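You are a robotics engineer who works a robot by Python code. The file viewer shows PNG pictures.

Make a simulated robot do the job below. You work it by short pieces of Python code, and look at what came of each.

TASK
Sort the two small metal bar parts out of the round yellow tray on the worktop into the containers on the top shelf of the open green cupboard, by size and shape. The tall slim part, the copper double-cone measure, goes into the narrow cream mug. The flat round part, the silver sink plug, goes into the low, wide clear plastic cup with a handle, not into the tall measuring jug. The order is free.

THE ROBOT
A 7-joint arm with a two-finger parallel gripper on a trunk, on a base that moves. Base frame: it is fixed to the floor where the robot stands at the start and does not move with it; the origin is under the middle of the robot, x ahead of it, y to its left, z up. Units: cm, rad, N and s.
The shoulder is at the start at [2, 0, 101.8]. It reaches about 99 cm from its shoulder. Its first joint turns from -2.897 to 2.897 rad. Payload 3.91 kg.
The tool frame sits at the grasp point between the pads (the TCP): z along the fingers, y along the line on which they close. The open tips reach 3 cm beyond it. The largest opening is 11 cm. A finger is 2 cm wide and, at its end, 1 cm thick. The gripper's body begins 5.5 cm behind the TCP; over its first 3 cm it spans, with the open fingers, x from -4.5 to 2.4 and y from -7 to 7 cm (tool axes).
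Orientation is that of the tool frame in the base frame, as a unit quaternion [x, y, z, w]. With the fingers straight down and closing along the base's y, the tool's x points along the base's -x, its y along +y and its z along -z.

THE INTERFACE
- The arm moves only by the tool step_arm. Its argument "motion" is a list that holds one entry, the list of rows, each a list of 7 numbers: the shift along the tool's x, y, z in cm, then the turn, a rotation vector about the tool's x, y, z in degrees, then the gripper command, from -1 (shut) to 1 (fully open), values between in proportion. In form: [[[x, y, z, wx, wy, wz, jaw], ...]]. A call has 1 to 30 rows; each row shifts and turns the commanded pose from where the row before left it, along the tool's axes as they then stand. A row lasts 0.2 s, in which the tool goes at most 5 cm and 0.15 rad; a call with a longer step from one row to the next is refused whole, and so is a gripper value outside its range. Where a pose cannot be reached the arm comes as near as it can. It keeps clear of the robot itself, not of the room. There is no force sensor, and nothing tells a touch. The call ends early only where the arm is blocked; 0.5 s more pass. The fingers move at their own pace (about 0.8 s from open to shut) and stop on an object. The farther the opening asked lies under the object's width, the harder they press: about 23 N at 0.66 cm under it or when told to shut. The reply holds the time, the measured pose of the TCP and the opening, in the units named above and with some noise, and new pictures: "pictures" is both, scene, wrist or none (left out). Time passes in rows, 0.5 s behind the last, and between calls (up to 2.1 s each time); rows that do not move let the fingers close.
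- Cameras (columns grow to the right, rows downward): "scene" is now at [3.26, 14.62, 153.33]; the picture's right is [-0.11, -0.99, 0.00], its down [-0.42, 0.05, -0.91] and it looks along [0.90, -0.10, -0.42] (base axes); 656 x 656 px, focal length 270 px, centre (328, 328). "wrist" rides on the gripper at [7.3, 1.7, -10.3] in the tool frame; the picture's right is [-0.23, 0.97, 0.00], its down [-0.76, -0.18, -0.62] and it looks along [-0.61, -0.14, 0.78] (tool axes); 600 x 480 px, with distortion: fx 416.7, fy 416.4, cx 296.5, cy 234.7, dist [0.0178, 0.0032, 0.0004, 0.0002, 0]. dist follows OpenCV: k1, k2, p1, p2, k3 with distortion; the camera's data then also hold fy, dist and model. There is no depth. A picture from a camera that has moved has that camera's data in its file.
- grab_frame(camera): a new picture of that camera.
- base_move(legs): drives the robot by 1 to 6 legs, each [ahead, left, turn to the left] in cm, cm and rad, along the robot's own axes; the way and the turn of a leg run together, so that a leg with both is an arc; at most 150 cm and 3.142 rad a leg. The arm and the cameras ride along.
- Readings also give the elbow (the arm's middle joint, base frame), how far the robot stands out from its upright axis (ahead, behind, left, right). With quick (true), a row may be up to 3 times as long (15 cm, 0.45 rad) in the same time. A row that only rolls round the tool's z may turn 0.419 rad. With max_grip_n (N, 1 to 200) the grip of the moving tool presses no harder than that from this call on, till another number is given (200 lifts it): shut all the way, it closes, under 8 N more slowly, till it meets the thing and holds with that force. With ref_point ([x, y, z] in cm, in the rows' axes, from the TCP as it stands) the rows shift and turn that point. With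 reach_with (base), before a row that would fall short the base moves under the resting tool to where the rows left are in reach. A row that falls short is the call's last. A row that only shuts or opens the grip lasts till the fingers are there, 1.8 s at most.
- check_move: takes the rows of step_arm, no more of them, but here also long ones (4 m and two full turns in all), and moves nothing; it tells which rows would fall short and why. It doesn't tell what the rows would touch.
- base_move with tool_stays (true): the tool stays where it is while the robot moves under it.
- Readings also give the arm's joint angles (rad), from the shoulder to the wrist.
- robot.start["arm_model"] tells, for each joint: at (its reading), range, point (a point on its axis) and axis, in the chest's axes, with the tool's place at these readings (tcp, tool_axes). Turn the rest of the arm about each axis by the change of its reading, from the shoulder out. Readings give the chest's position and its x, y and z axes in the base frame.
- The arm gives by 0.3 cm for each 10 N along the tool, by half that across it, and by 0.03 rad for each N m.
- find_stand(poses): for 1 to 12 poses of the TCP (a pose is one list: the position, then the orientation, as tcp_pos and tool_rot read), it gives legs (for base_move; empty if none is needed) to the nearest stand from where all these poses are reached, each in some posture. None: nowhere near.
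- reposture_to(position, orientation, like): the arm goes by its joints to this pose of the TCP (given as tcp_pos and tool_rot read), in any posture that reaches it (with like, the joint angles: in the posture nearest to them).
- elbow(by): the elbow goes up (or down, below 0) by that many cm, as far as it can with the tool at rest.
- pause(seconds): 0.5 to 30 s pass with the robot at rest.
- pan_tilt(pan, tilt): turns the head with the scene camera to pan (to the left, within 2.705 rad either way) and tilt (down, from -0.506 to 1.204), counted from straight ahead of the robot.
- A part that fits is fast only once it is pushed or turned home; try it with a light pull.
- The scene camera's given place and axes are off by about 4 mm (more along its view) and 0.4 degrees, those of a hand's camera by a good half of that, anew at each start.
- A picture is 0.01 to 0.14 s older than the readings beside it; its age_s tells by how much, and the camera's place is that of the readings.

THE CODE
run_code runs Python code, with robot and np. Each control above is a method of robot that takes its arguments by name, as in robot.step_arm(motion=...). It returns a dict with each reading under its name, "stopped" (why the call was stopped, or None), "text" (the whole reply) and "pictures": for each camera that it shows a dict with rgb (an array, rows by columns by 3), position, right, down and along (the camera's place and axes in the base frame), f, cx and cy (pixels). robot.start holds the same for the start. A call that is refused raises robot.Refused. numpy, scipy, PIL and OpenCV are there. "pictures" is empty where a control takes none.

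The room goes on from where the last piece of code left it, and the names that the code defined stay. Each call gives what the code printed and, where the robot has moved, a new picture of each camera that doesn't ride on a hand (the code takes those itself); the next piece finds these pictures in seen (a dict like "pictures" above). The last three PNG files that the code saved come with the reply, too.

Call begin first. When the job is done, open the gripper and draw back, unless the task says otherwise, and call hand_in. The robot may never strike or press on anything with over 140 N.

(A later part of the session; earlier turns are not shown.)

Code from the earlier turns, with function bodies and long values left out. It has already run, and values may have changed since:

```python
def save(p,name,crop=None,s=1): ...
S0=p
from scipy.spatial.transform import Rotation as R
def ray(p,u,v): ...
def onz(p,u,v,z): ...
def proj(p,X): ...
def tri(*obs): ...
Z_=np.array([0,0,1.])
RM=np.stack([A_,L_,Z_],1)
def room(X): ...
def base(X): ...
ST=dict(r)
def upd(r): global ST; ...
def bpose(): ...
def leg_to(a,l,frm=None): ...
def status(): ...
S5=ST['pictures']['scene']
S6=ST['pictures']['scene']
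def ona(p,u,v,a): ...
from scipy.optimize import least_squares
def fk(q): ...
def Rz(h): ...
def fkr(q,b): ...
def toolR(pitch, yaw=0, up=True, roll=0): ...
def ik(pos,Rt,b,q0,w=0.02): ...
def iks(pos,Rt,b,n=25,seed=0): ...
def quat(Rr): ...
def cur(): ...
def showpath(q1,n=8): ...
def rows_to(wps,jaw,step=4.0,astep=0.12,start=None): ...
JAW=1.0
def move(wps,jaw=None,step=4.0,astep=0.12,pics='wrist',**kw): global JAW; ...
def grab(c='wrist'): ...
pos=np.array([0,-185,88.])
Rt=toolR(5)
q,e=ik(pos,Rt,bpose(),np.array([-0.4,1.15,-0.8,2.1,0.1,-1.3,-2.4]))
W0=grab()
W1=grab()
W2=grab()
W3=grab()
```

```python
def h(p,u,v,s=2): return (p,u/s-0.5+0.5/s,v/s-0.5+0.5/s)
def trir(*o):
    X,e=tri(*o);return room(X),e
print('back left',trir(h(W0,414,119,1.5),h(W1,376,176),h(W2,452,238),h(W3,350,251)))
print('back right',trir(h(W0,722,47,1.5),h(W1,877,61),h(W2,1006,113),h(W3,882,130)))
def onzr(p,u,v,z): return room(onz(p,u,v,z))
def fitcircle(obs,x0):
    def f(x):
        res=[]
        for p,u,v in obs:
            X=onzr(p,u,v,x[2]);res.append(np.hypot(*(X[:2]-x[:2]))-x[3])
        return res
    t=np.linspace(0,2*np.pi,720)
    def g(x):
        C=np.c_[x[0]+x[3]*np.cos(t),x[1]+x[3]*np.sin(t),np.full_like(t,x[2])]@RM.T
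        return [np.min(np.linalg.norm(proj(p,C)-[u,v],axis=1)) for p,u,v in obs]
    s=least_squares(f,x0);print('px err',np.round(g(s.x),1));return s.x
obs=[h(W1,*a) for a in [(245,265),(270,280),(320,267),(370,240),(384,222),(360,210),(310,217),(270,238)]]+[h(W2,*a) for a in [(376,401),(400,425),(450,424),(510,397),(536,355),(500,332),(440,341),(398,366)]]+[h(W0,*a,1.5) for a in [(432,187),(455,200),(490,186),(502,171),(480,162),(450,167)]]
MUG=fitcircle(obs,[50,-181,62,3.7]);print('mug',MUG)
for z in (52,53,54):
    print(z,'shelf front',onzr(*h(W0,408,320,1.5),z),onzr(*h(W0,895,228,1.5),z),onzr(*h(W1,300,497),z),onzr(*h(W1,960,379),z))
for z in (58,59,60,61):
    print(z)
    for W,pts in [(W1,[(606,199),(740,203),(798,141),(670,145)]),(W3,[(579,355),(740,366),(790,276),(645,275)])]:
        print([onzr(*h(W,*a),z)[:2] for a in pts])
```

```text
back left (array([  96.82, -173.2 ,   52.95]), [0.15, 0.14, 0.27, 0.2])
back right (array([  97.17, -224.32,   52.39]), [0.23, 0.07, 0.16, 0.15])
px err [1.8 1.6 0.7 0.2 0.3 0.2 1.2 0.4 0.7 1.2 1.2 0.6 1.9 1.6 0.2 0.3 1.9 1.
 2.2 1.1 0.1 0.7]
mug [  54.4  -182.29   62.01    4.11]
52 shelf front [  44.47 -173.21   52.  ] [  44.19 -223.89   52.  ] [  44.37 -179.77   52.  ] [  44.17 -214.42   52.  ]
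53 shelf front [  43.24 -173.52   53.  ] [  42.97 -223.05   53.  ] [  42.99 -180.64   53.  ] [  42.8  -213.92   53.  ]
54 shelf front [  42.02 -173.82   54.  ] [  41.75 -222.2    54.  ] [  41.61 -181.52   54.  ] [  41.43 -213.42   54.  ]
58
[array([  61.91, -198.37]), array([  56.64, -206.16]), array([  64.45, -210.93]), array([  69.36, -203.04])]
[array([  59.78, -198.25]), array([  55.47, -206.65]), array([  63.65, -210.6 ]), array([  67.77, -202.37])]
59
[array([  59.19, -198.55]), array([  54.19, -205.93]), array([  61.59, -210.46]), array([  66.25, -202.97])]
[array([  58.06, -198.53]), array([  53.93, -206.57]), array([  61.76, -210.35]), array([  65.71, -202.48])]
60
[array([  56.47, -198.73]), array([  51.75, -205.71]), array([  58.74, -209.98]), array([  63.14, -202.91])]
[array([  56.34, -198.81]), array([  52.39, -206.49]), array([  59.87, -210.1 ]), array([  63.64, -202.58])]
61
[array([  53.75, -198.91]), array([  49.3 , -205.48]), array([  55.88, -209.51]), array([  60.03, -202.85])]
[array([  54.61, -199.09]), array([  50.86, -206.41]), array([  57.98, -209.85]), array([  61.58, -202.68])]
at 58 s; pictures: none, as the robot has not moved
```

```python
r=move([((15,-198,74),toolR(-30))]);status();W4=grab();save(W4,'a.png',s=2)
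r=move([((5,-198,84),toolR(-20))]);status();W5=grab();save(W5,'b.png',s=2)
```

```text
t 59.5 base(room) [ -55.47 -176.59    0.04] tcp(room) [  15.46 -198.28   73.76] w 11.01 
 tool x,y,z (room) [-0.5   0.01  0.87] [-0.   -1.    0.01] [0.87 0.   0.5 ] 
 q [0.01, 1.658, -0.606, 1.274, 0.356, -1.772, -2.566] elbow(room) [ -15.67 -177.22   95.04] out [73.2, 33.0, 37.3, 37.4]
t 60.7 base(room) [ -55.47 -176.59    0.04] tcp(room) [   5.27 -197.51   83.92] w 11.01 
 tool x,y,z (room) [-0.34 -0.01  0.94] [ 0.   -1.   -0.01] [ 0.94 -0.    0.34] 
 q [-0.143, 1.33, -0.714, 1.92, 0.213, -1.89, -2.403] elbow(room) [ -15.84 -171.86  107.82] out [63.2, 33.0, 37.3, 37.4]
at 61 s; pictures: scene, a.png, b.png
```

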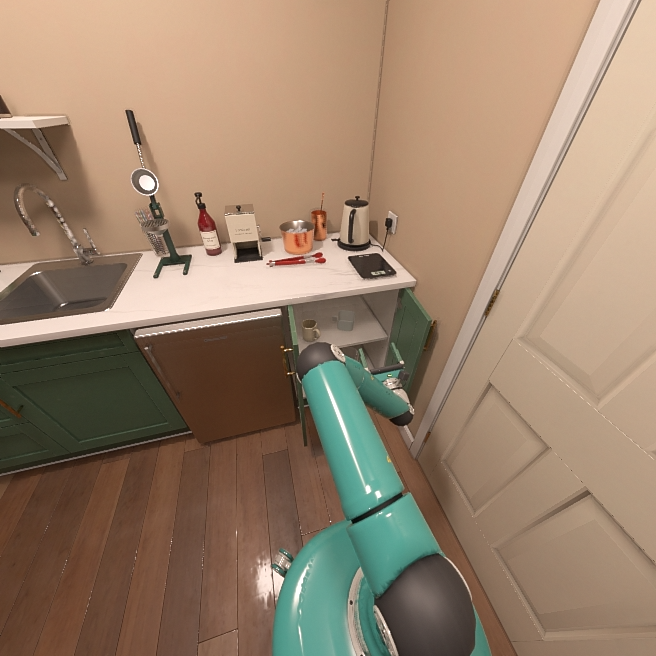

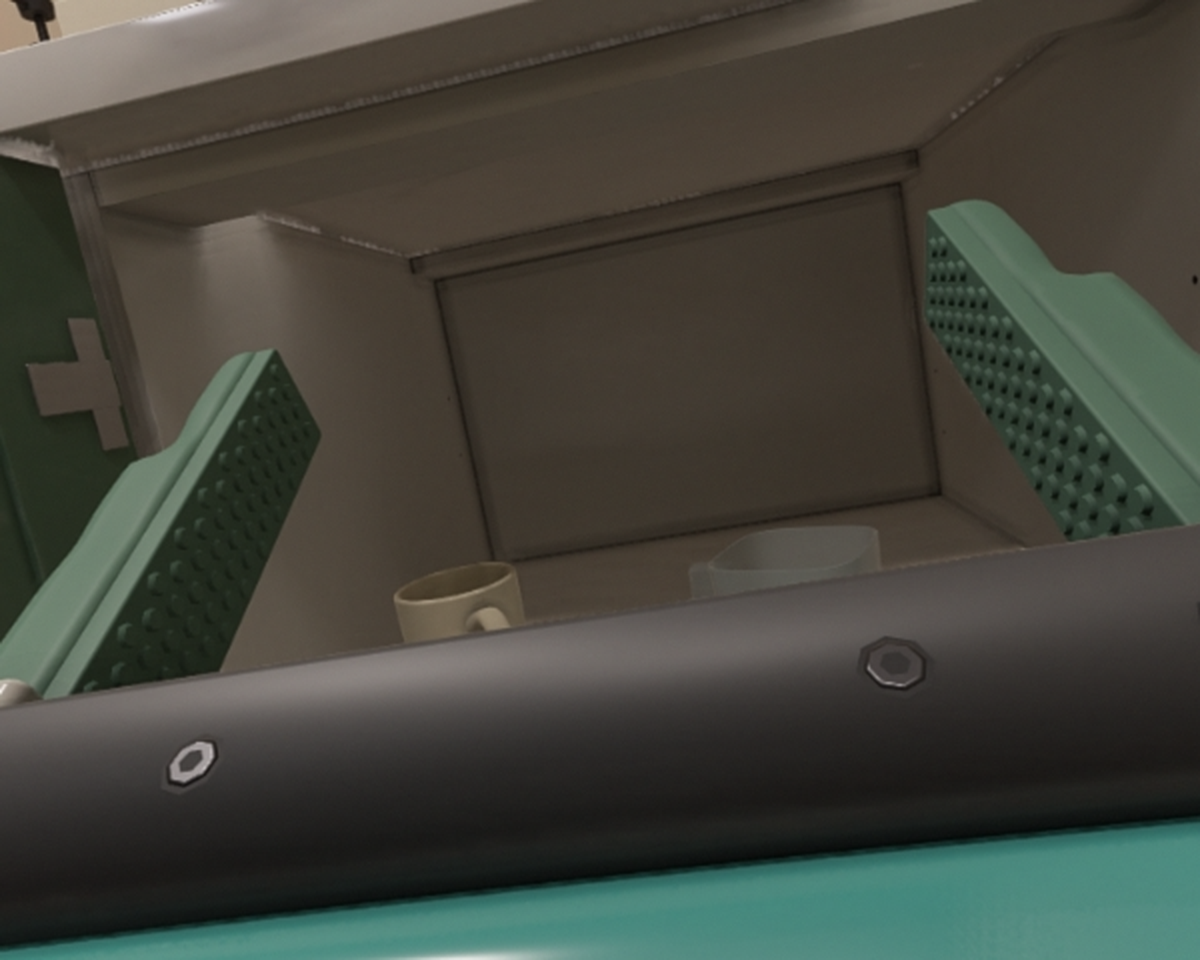

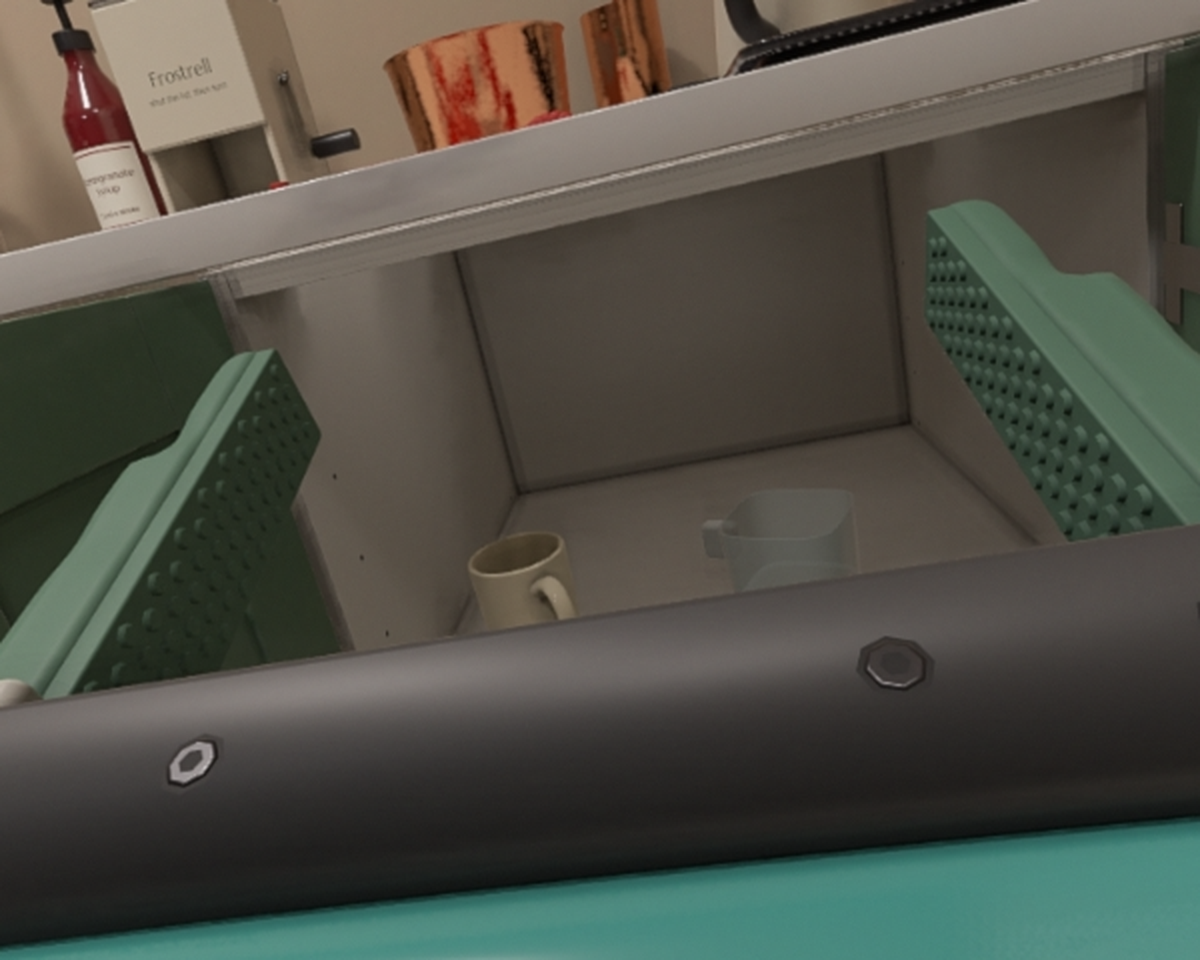

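```python
print('rail low left',trir(h(W4,100,206),h(W5,235,299)))
print('rail low right',ona(*h(W5,1143,90),40))
print('worktop front low',ona(*h(W4,300,74),37.3),ona(*h(W5,600,174),37.3),'top',ona(*h(W5,600,109),37.3))
print('door corner',trir(h(W0,57,172,1.5),(S6,294,344)))
print('mug',trir(h(W4,456,584),h(W5,518,553),h(W2,456,379),h(W1,315,246)))
r=move([((-3,-188,100),toolR(10)),((-3,-183,115),toolR(25))],pics=None);status()
upd(robot.base_move(legs=[leg_to(-52,-30)]));status()
upd(robot.pan_tilt(pan=0.0,tilt=0.5))
```

```text
rail low left (array([  42.65, -172.72,   86.45]), [0.03, 0.03])
rail low right [  40.   -222.83   86.22]
worktop front low [  37.3  -186.35   88.07] [  37.3  -196.31   88.39] top [  37.3  -196.96   91.3 ]
door corner (array([  14.01, -169.29,   87.76]), [0.02, 0.02])
mug (array([  54.5 , -182.17,   61.77]), [0.06, 0.15, 0.12, 0.11])
t 63.2 base(room) [ -55.48 -176.59    0.04] tcp(room) [  -3.65 -183.22  115.35] w 11.01 
 tool x,y,z (room) [0.42 0.01 0.91] [-0.   -1.    0.01] [ 0.91 -0.01 -0.42] 
 q [-1.553, 0.602, -2.117, 2.309, -1.302, -0.756, -1.63] elbow(room) [ -50.27 -155.97  134.47] out [54.7, 33.0, 37.3, 37.4]
t 81.7 base(room) [-48.24 -30.86   0.  ] tcp(room) [  3.2  -39.71 115.29] w 11.01 
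 tool x,y,z (room) [ 0.43 -0.01  0.9 ] [-0.03 -1.    0.  ] [ 0.9  -0.03 -0.43] 
 q [-1.553, 0.602, -2.119, 2.306, -1.316, -0.757, -1.614] elbow(room) [-42.4  -11.15 134.34] out [54.7, 33.5, 37.2, 37.2]
at 83 s; pictures: scene
```

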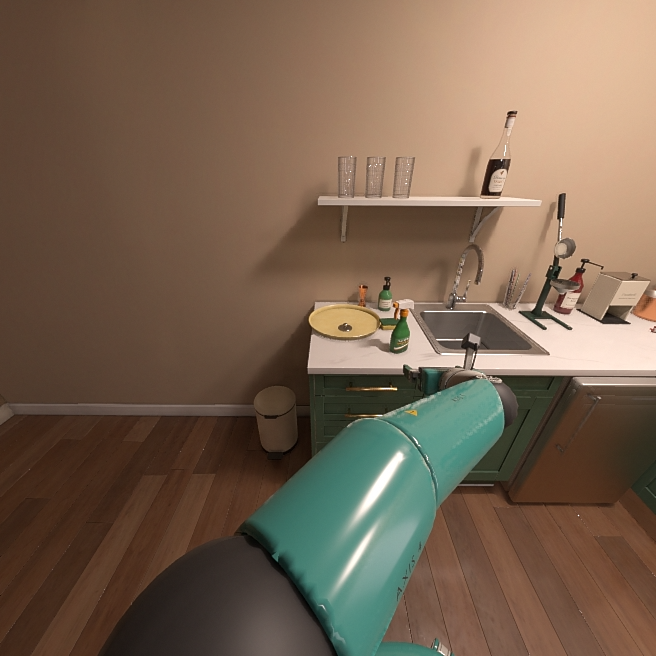

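```python
S7=ST['pictures']['scene']
print('wall shelf front left',trir((S0,336,236),(S7,318,201)))
print('spray top',trir((S0,488,370),(S7,412,301)),'base',onzr(S0,468,438,91),onzr(S7,399,348,91))
print('measure top',trir((S0,373,339),(S7,363,285),(S5,116,274)))
print('soap',trir((S0,404,326),(S7,387,279),(S5,136,263)))
print('plug',trir((S0,377,409),(S7,345,328),(S5,70,331)))
upd(robot.base_move(legs=[leg_to(-8,-22)]));status()
r=move([((52,-24,112),toolR(15))]);status();V0=grab();save(V0,'a.png',s=2)
```

```text
wall shelf front left (array([ 75.22, -10.78, 145.32]), [0.12, 0.12])
spray top (array([ 51.99, -47.43, 111.5 ]), [0.22, 0.22]) base [ 48.36 -42.72  91.  ] [ 50.53 -44.75  91.  ]
measure top (array([ 94.11, -33.9 , 102.85]), [0.6, 0.39, 0.36])
soap (array([ 90.11, -45.32, 108.26]), [0.06, 0.35, 0.41])
plug (array([ 66.89, -22.85,  91.74]), [0.18, 0.15, 0.3])
t 89.1 base(room) [ -8.67 -21.81   0.01] tcp(room) [ 42.66 -29.85 115.25] w 11.01 
 tool x,y,z (room) [ 0.43 -0.01  0.9 ] [-0.02 -1.    0.  ] [ 0.9  -0.02 -0.43] 
 q [-1.553, 0.602, -2.117, 2.306, -1.318, -0.757, -1.614] elbow(room) [ -3.7   -2.17 134.43] out [54.8, 32.8, 37.1, 37.3]
t 90.7 base(room) [ -8.64 -21.81   0.01] tcp(room) [ 51.88 -24.18 112.24] w 11.01 
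 tool x,y,z (room) [ 0.26 -0.    0.97] [ 0.   -1.   -0.01] [ 0.97  0.   -0.26] 
 q [-1.281, 0.674, -1.66, 2.206, -0.731, -0.742, -1.925] elbow(room) [  3.27  -0.18 131.88] out [64.1, 32.9, 37.1, 37.3]
at 91 s; pictures: scene, a.png
```

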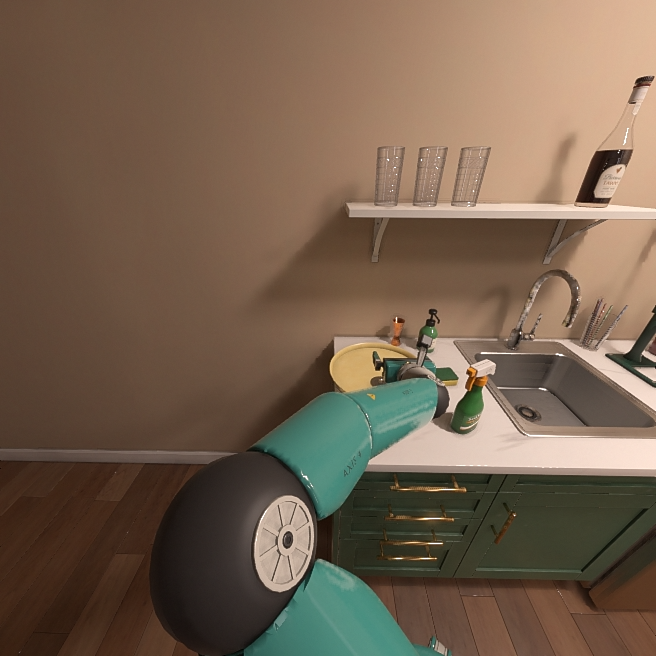

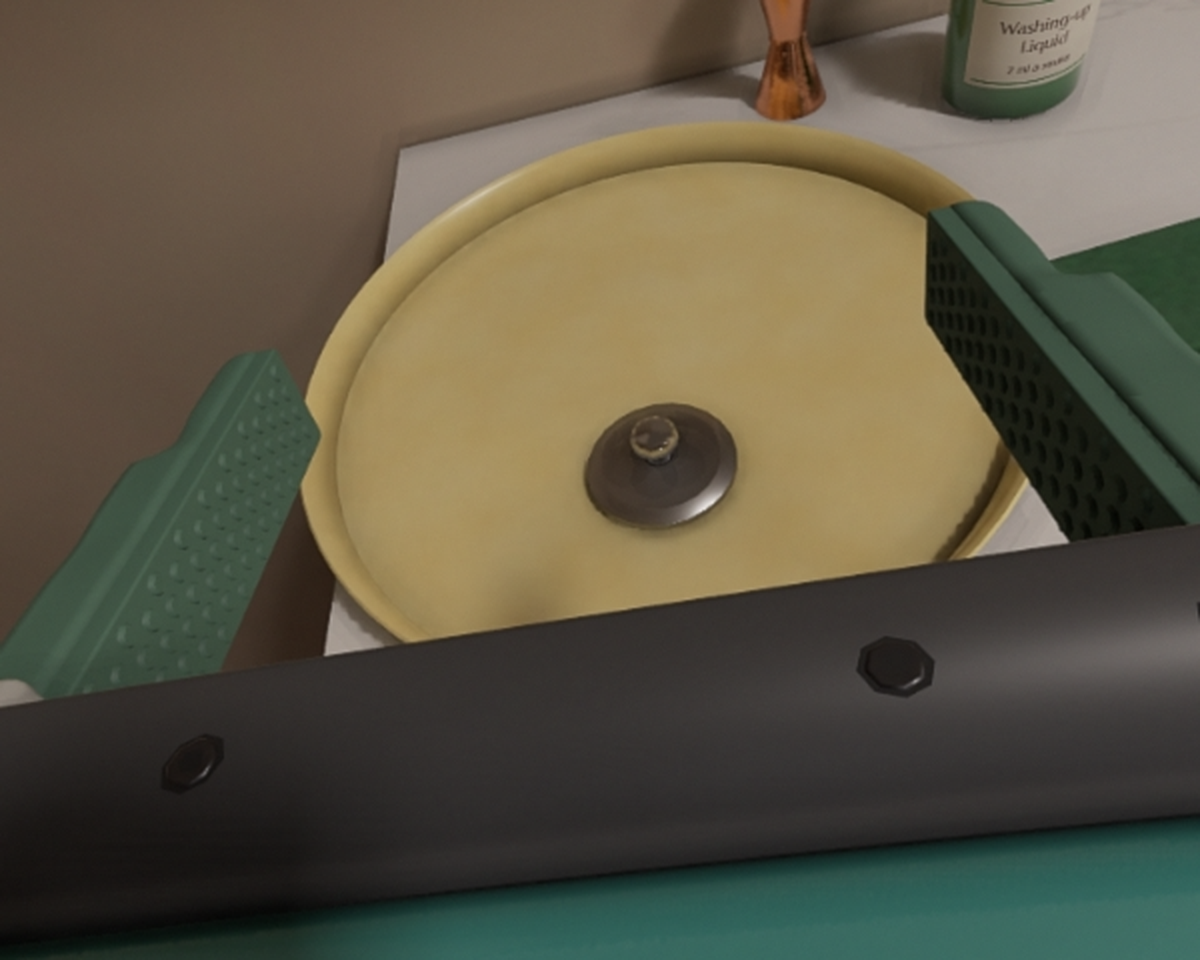

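```python
r=move([((56,-22,103),toolR(8))]);status();V1=grab();save(V1,'a.png',s=2)
r=move([((70,-27,108),toolR(8))]);status();V2=grab();save(V2,'b.png',s=2)
r=move([((81,-32,106),toolR(8,-10))]);status();V3=grab();save(V3,'c.png',s=2)
```

```text
t 91.9 base(room) [ -8.66 -21.82   0.01] tcp(room) [ 55.69 -21.95 102.67] w 11.01 
 tool x,y,z (room) [0.14 0.   0.99] [-0. -1.  0.] [ 0.99 -0.   -0.14] 
 q [-1.096, 0.983, -1.382, 2.201, -0.23, -0.939, -2.056] elbow(room) [ 10.72   5.1  122.29] out [67.8, 32.9, 37.1, 37.3]
t 93.5 base(room) [ -8.65 -21.81   0.01] tcp(room) [ 70.34 -27.13 108.37] w 11.01 
 tool x,y,z (room) [0.14 0.   0.99] [-0. -1.  0.] [ 0.99 -0.   -0.14] 
 q [-0.724, 0.997, -1.274, 1.677, -0.447, -0.757, -1.873] elbow(room) [ 19.74  -2.72 121.36] out [82.4, 32.9, 37.1, 37.3]
t 94.7 base(room) [ -8.65 -21.81   0.01] tcp(room) [ 80.87 -31.99 106.12] w 11.01 
 tool x,y,z (room) [ 0.13 -0.03  0.99] [-0.16 -0.99 -0.  ] [ 0.98 -0.16 -0.14] 
 q [-0.457, 1.169, -1.169, 1.218, -0.417, -0.443, -1.752] elbow(room) [ 26.53  -8.71 115.11] out [93.9, 32.9, 37.1, 37.3]
at 95 s; pictures: scene, a.png, b.png, c.png
```

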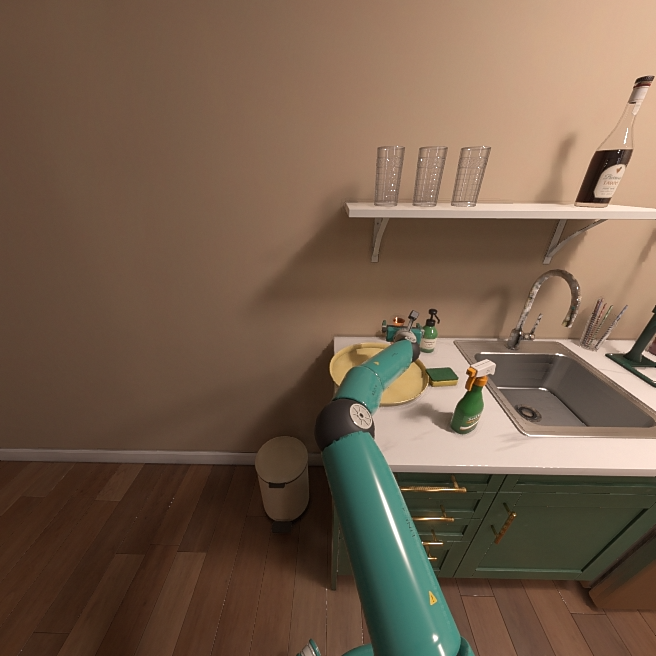

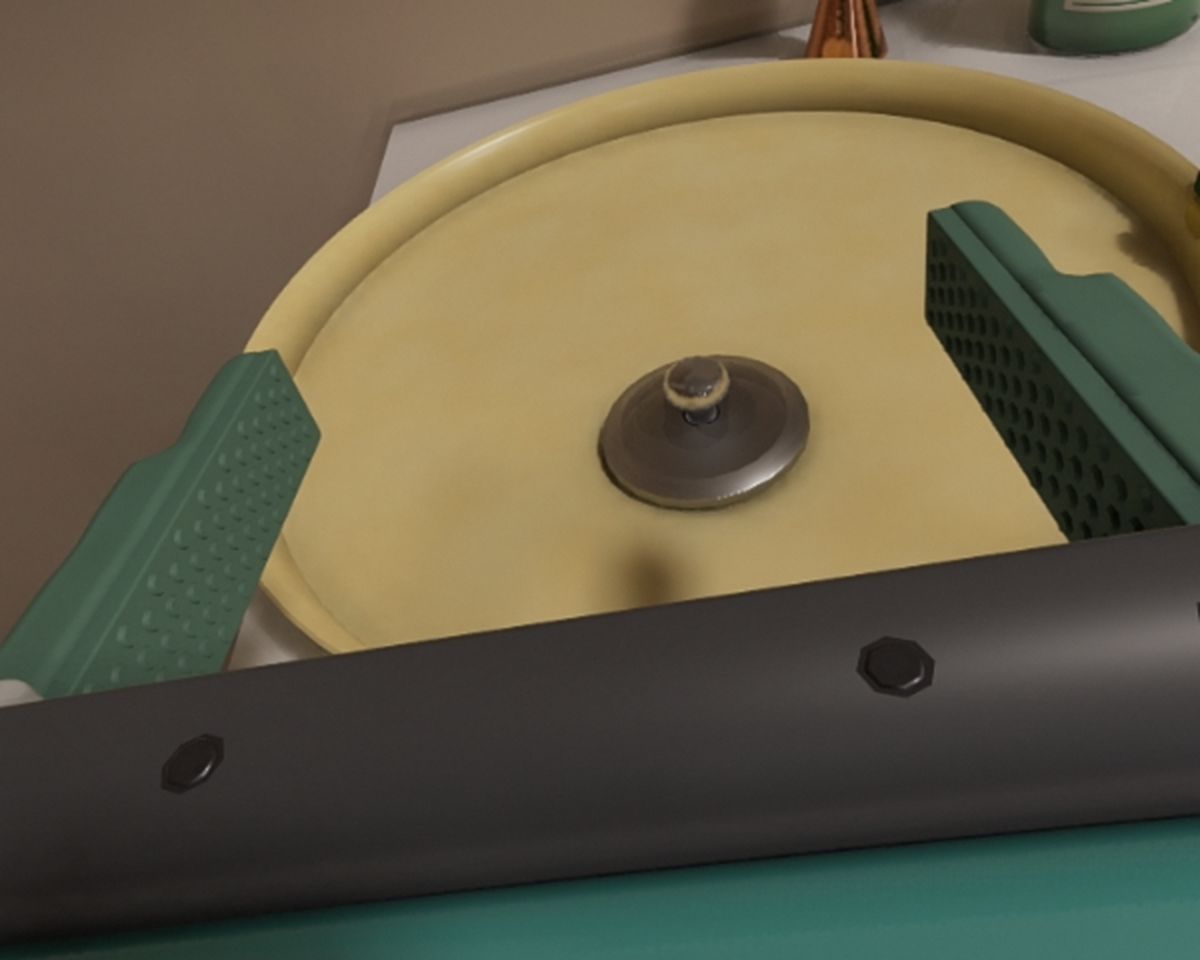

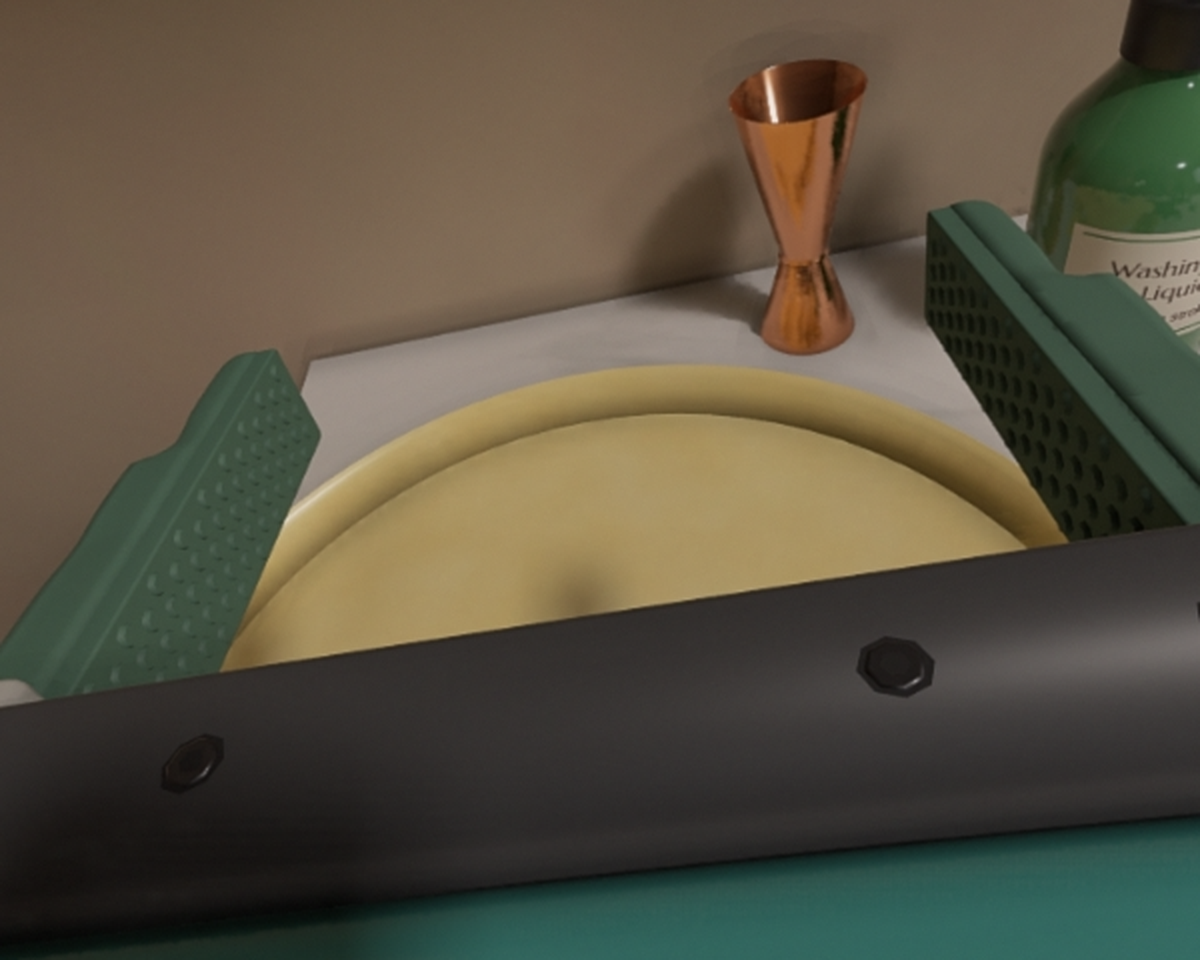

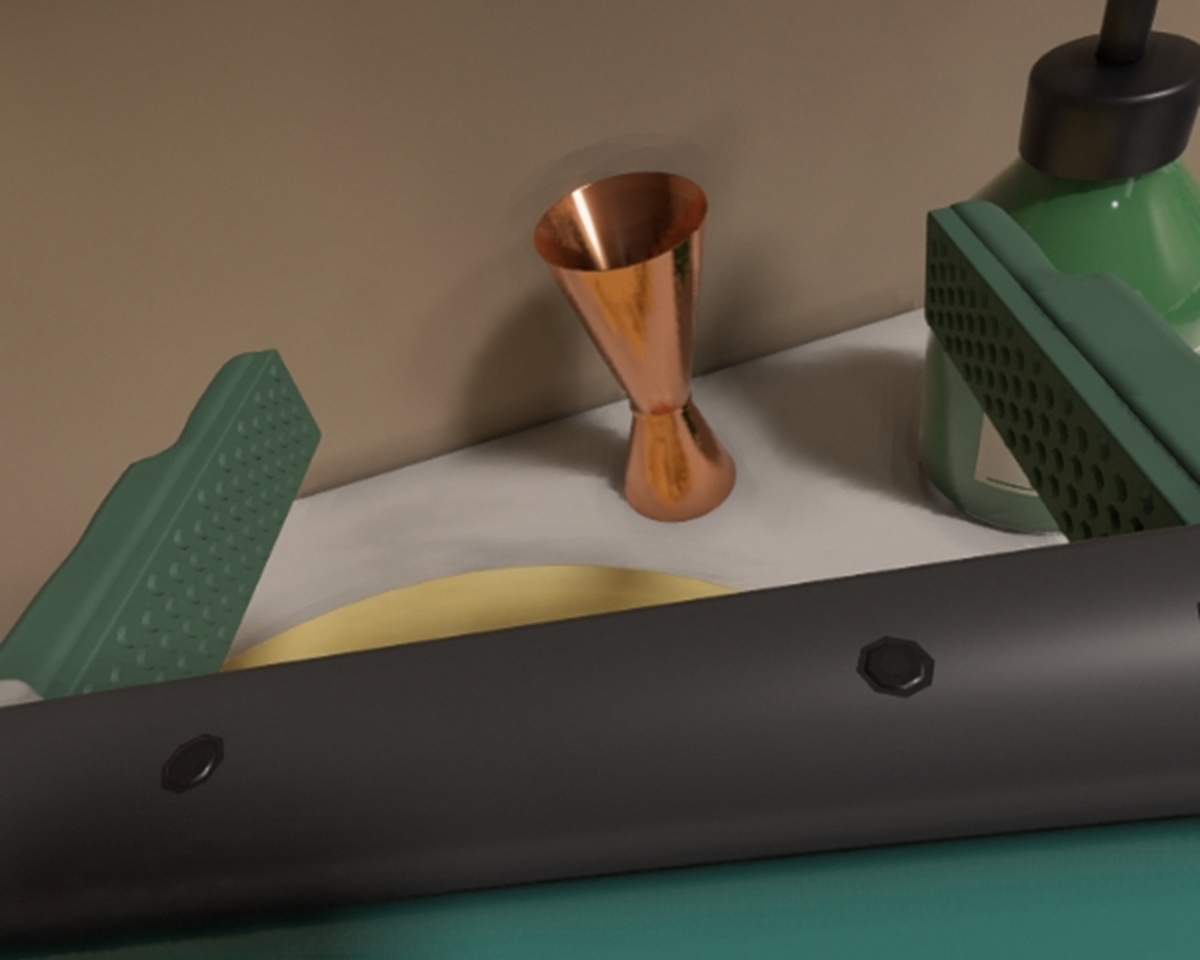

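```python
obs=[h(V2,*a) for a in [(728,104),(745,120),(780,124),(830,112),(862,93),(868,77),(850,63),(815,59),(770,67),(742,84)]]+[h(V3,*a) for a in [(533,240),(550,263),(590,271),(650,259),(695,232),(708,203),(690,180),(650,171),(590,182),(550,207)]]
JT=fitcircle(obs,[94,-34,102.8,2.2]);print('jig top',JT)
obs=[h(V2,*a) for a in [(761,333),(775,349),(805,355),(840,345),(855,323)]]+[h(V3,*a) for a in [(624,490),(640,513),(670,522),(710,512),(737,475)]]+[h(V0,*a) for a in [(755,107),(780,120),(810,114),(826,98)]]
JB=fitcircle(obs,[94,-34,91,2.]);print('jig bottom',JB)
print('waist',trir(h(V2,803,256),h(V3,660,401),h(V0,786,36)))
print('corner',trir(h(V0,400,149),h(V1,392,125),h(V2,310,360)))
obs=[h(V0,*a) for a in [(585,475),(600,512),(650,529),(710,510),(738,458),(720,420),(675,403),(610,425)]]+[h(V1,*a) for a in [(599,445),(625,490),(690,510),(770,487),(810,422),(780,372),(730,355),(630,387)]]
PL=fitcircle(obs,[67,-23,92,3.]);print('plug',PL)
print('knob',trir(h(V0,654,439),h(V1,697,384)))
K=tri(h(V0,654,439),h(V1,697,384))[0]
print('knob d',67/2*np.dot(K-V1['position'],V1['along'])/416.7)
obs=[h(V0,*a) for a in [(336,460),(370,335),(500,222),(720,162),(900,200),(385,595)]]+[h(V1,*a) for a in [(310,350),(500,187),(800,111),(1050,157),(310,600)]]+[h(V2,*a) for a in [(300,570),(500,445),(680,414),(900,465)]]
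TRF=fitcircle(obs,[72,-23,92,15.]);print('tray floor',TRF)
obs=[h(V0,*a) for a in [(302,480),(340,310),(500,180),(730,122),(900,160),(370,615)]]+[h(V1,*a) for a in [(270,310),(500,130),(800,59),(1050,90),(300,630)]]+[h(V2,*a) for a in [(300,505),(500,396),(680,365),(900,404)]]
TRR=fitcircle(obs,[72,-23,94,17.]);print('tray rim',TRR)
print('soap collar',trir(h(V3,1120,65),h(V2,1170,-12)), 'soap base',onzr(*h(V0,1005,118),91),onzr(*h(V0,943,92),91),onzr(*h(V3,920,470),91))
```

```text
px err [0.8 0.1 0.2 0.2 0.9 1.5 0.3 0.1 0.  1.4 1.1 0.6 0.2 0.5 0.3 1.1 1.3 0.2
 0.8 0.8]
jig top [ 93.04 -34.19 102.64   2.54]
px err [0.3 0.3 0.1 0.1 0.1 1.4 0.8 0.2 0.7 1.5 0.9 0.1 0.5 0.8]
jig bottom [ 93.14 -34.22  91.34   2.18]
waist (array([ 93.11, -34.16,  95.34]), [0.1, 0.12, 0.06])
corner (array([98.34, -7.85, 91.57]), [0.1, 0.02, 0.12])
px err [0.2 0.6 0.6 0.7 0.7 0.3 0.1 0.1 0.5 0.2 1.2 1.1 0.2 0.2 1.  0.5]
plug [ 66.58 -23.38  91.71   3.54]
knob (array([ 66.34, -23.46,  93.81]), [0.04, 0.04])
knob d 2.1095509126512777
px err [1.1 2.6 0.2 0.5 1.1 1.6 1.2 1.1 0.6 0.9 1.6 1.  0.3 0.9 2. ]
tray floor [ 72.48 -23.33  91.61  16.63]
px err [2.1 1.7 1.  0.7 2.1 1.  1.5 0.7 0.7 0.  2.6 0.5 0.8 1.  1.6]
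tray rim [ 72.36 -23.22  93.89  17.3 ]
soap collar (array([ 86.16, -43.27, 106.18]), [0.2, 0.2]) soap base [ 86.73 -45.02  91.  ] [ 90.56 -42.8   91.  ] [ 90.38 -42.27  91.  ]
at 95 s; pictures: none, as the robot has not moved
```

```python
p,Rc=cur()
for n,x in [('tip',(1,5.5,3)),('tip',(-1,5.5,3)),('tip',(1,-5.5,3)),('tip',(-1,-5.5,3))]:
    print(x,2*proj(V3,base(p+Rc@np.array(x)))+0.5)
r=move([((70,-28,108),toolR(12,-10))],pics=None)
upd(robot.base_move(legs=[leg_to(-2.5,-22)]));status()
RG=toolR(12,-10)
G=np.array([93.05,-34.2,102.3])
TG=G-RG[:,2]*1.6
r=move([(TG-RG[:,2]*8,RG)],jaw=0.45,step=2.5);status();V4=grab();save(V4,'a.png',s=2)
print(2*proj(V4,base(JT[:3]))+.5)
S=grab('scene');save(S,'b.png',(330,280,470,420),6)
```

```text
(1, 5.5, 3) [917.06 216.3 ]
(-1, 5.5, 3) [916.03 321.97]
(1, -5.5, 3) [299.59 350.44]
(-1, -5.5, 3) [344.51 436.09]
t 97.8 base(room) [ -3.06 -21.95   0.02] tcp(room) [ 76.05 -27.98 107.95] w 11.01 
 tool x,y,z (room) [ 0.21 -0.03  0.98] [-0.18 -0.98  0.  ] [ 0.96 -0.17 -0.21] 
 q [-0.768, 0.979, -1.271, 1.665, -0.483, -0.51, -1.82] elbow(room) [ 24.62  -1.94 121.84] out [83.2, 32.5, 37.2, 37.3]
t 99.1 base(room) [ -3.09 -21.95   0.02] tcp(room) [ 84.02 -32.57 104.23] w 8.01 
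 tool x,y,z (room) [ 0.21 -0.03  0.98] [-0.18 -0.98  0.01] [ 0.96 -0.18 -0.21] 
 q [-0.504, 1.119, -1.152, 1.349, -0.501, -0.466, -1.744] elbow(room) [ 31.12  -7.67 116.57] out [90.7, 32.4, 37.2, 37.3]
[595.77 189.93]
at 99 s; pictures: scene, a.png, b.png
```

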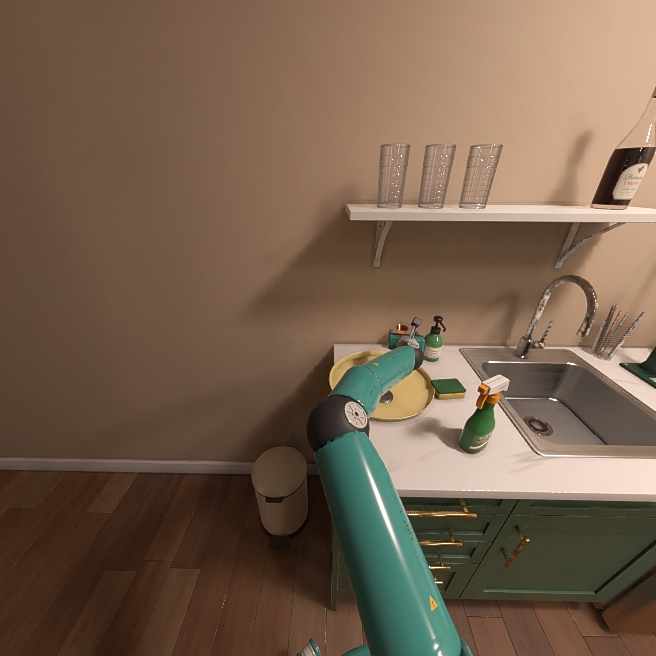

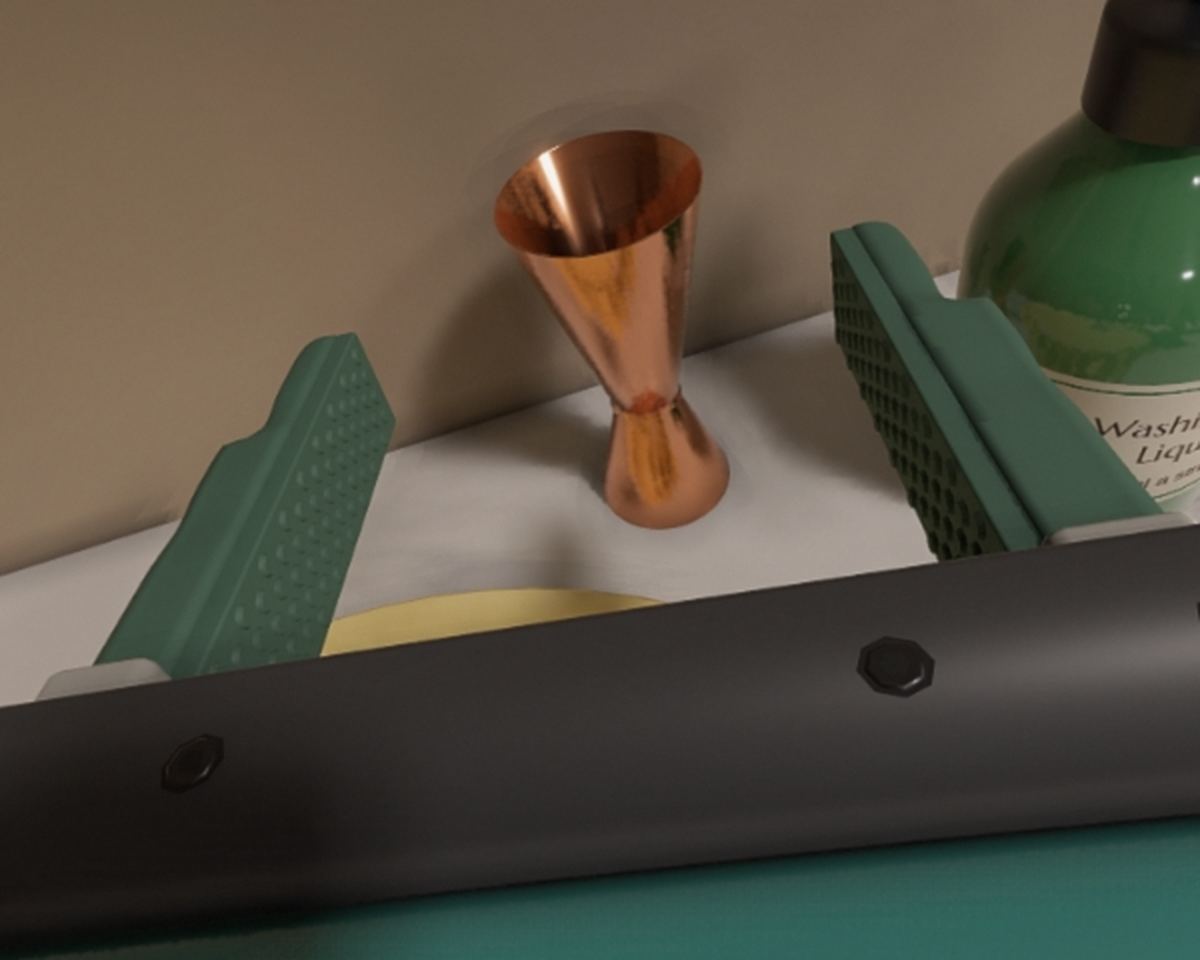

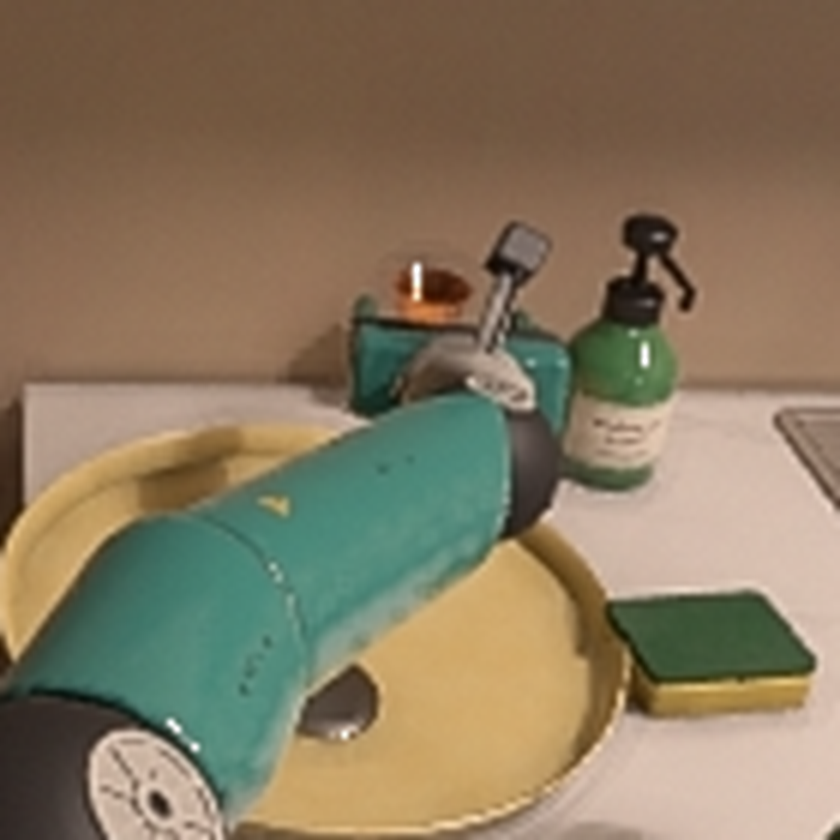

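```python
r=move([(TG,RG)],jaw=0.35,step=1.5);status();V5=grab();save(V5,'a.png',s=2)
print(TG,2*proj(V5,base(JT[:3]))+.5)
```

```text
t 101.5 base(room) [ -3.09 -21.95   0.02] tcp(room) [ 91.66 -33.76 102.4 ] w 7.42 
 tool x,y,z (room) [ 0.2  -0.04  0.98] [-0.17 -0.98 -0.  ] [ 0.96 -0.17 -0.21] 
 q [-0.26, 1.223, -0.988, 0.918, -0.679, -0.293, -1.59] elbow(room) [ 34.95 -15.1  112.67] out [98.3, 32.4, 37.2, 37.3]
[ 91.51 -33.93 102.63] [600.93 361.21]
at 102 s; pictures: scene, a.png
```

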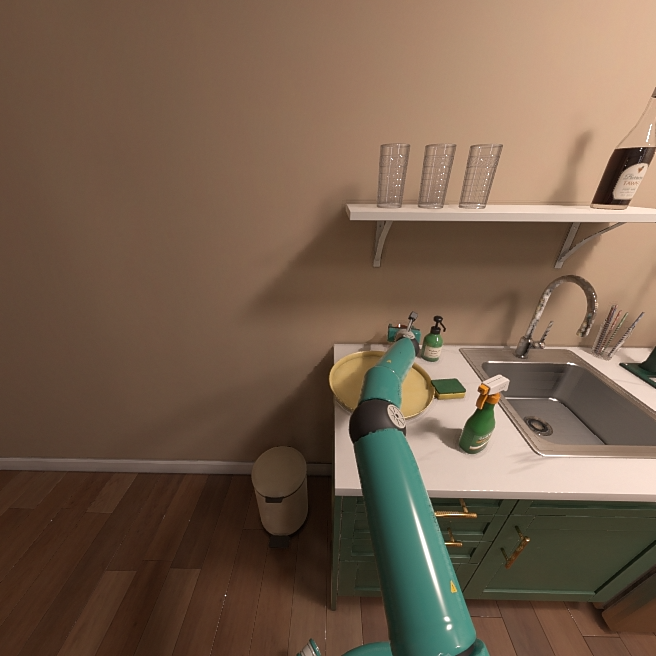

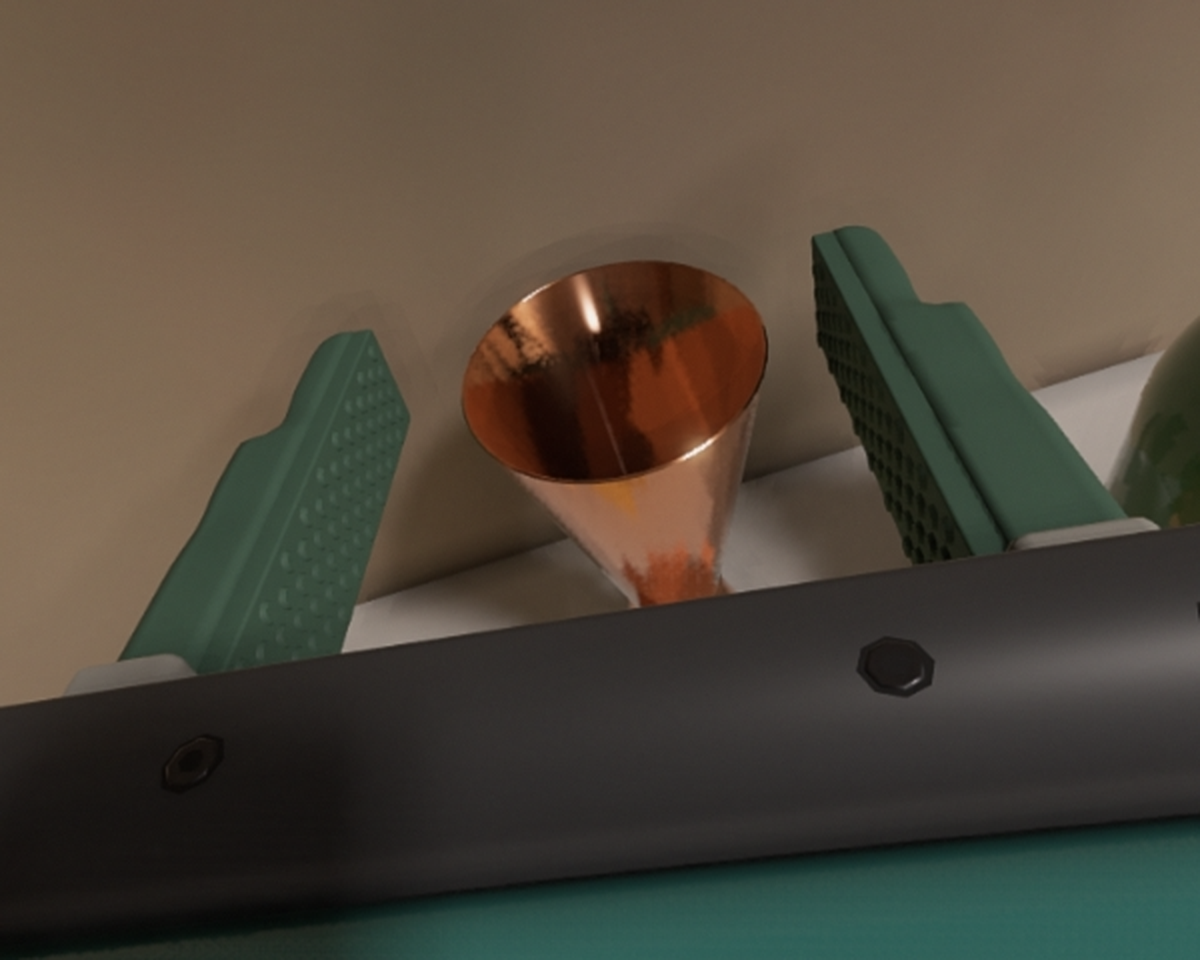

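```python
o5=[h(V5,*a) for a in [(461,400),(490,455),(580,483),(680,457),(750,400),(768,345),(730,283),(650,260),(560,279),(490,331)]]
o4=[h(V4,*a) for a in [(494,212),(520,250),(570,258),(640,242),(690,205),(703,172),(680,140),(630,129),(560,145),(510,178)]]
JT2=fitcircle(o4+o5,JT);print(JT2)
p,Rc=cur();print('rim in tool',Rc.T@(JT2[:3]-p))
d=Rc.T@(JT2[:3]-p)
dy=d[1]+0.1
def rel(rows,pics='wrist',**kw):
    a=dict(motion=[[list(map(float,x)) for x in rows]],**kw)
    if pics:a['pictures']=pics
    return upd(robot.step_arm(**a))
r=rel([[0,dy,0,0,0,0,0.2],[0,0,0,0,0,0,0.1],[0,0,0,0,0,0,0.1]]);status();save(r['pictures']['wrist'],'a.png',s=1.5)
```

```text
px err [1.6 1.3 0.5 0.1 0.7 0.9 0.7 0.3 0.3 1.3 2.  1.8 0.8 0.8 1.2 2.1 0.6 0.1
 0.9 2.4]
[ 93.01 -34.26 102.66   2.51]
rim in tool [0.55 0.25 1.33]
t 102.2 base(room) [ -3.09 -21.95   0.02] tcp(room) [ 91.56 -34.01 102.52] w 6.12 
 tool x,y,z (room) [ 0.2  -0.04  0.98] [-0.17 -0.98 -0.  ] [ 0.96 -0.17 -0.21] 
 q [-0.258, 1.223, -0.991, 0.923, -0.674, -0.3, -1.593] elbow(room) [ 34.98 -15.3  112.66] out [98.1, 32.4, 37.2, 37.3]
at 102 s; pictures: scene, a.png
```

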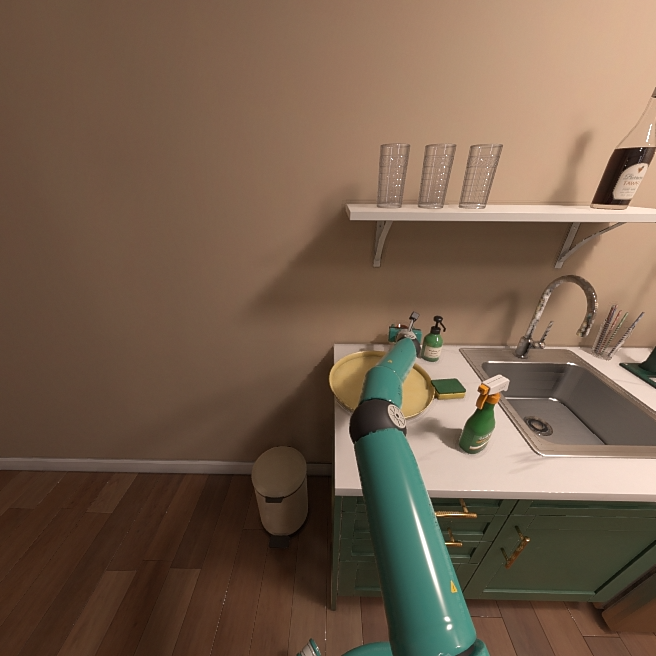

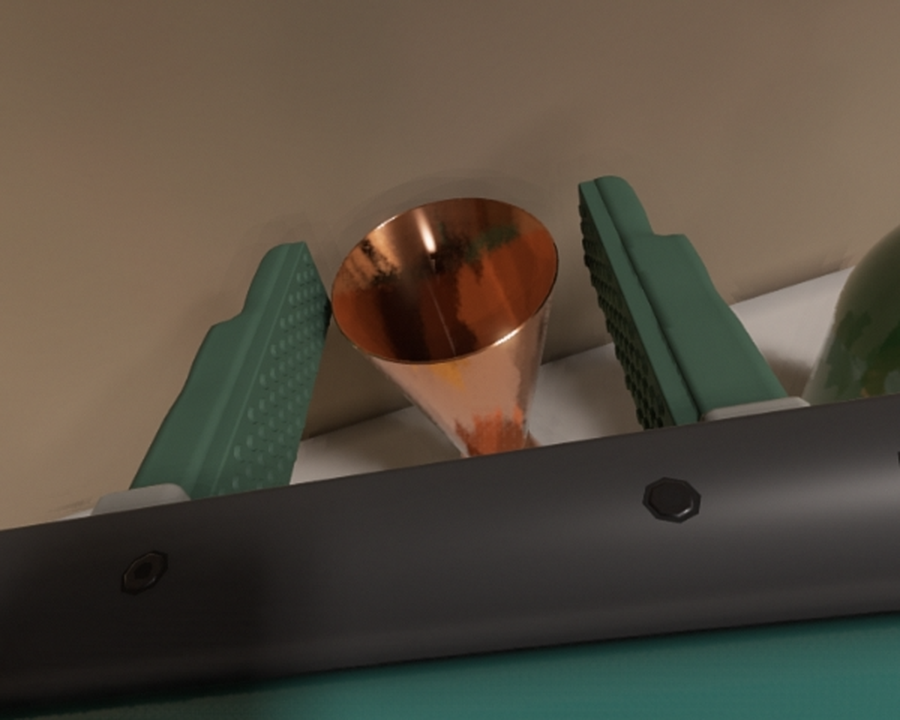

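```python
r=rel([[0,0,0,0,0,0,-1]]*3,max_grip_n=15);JAW=-1;status();save(r['pictures']['wrist'],'a.png',s=1.5)
pG,RGm=cur();JTOOL=RGm.T@(JT2[:3]-pG);JUP=RGm.T@Z_;print(JTOOL,JUP)
r=move([(pG+[-0.5,0,3],None)],step=1);status();V6=r['pictures']['wrist'];save(V6,'b.png',s=1.5)
```

```text
t 103.4 base(room) [ -3.09 -21.95   0.02] tcp(room) [ 91.55 -34.04 102.52] w 4.96 
 tool x,y,z (room) [ 0.2  -0.04  0.98] [-0.17 -0.99 -0.  ] [ 0.96 -0.17 -0.21] 
 q [-0.258, 1.223, -0.993, 0.923, -0.674, -0.3, -1.593] elbow(room) [ 34.98 -15.3  112.66] out [98.0, 32.4, 37.2, 37.3]
[ 0.44 -0.03  1.41] [ 0.98 -0.   -0.21]
t 104.6 base(room) [ -3.09 -21.95   0.02] tcp(room) [ 91.04 -34.05 105.67] w 4.96 
 tool x,y,z (room) [ 0.2  -0.04  0.98] [-0.17 -0.99 -0.  ] [ 0.96 -0.17 -0.21] 
 q [-0.257, 1.154, -0.949, 0.944, -0.789, -0.288, -1.548] elbow(room) [ 34.32 -15.33 114.7 ] out [97.4, 32.4, 37.2, 37.3]
at 105 s; pictures: scene, a.png, b.png
```

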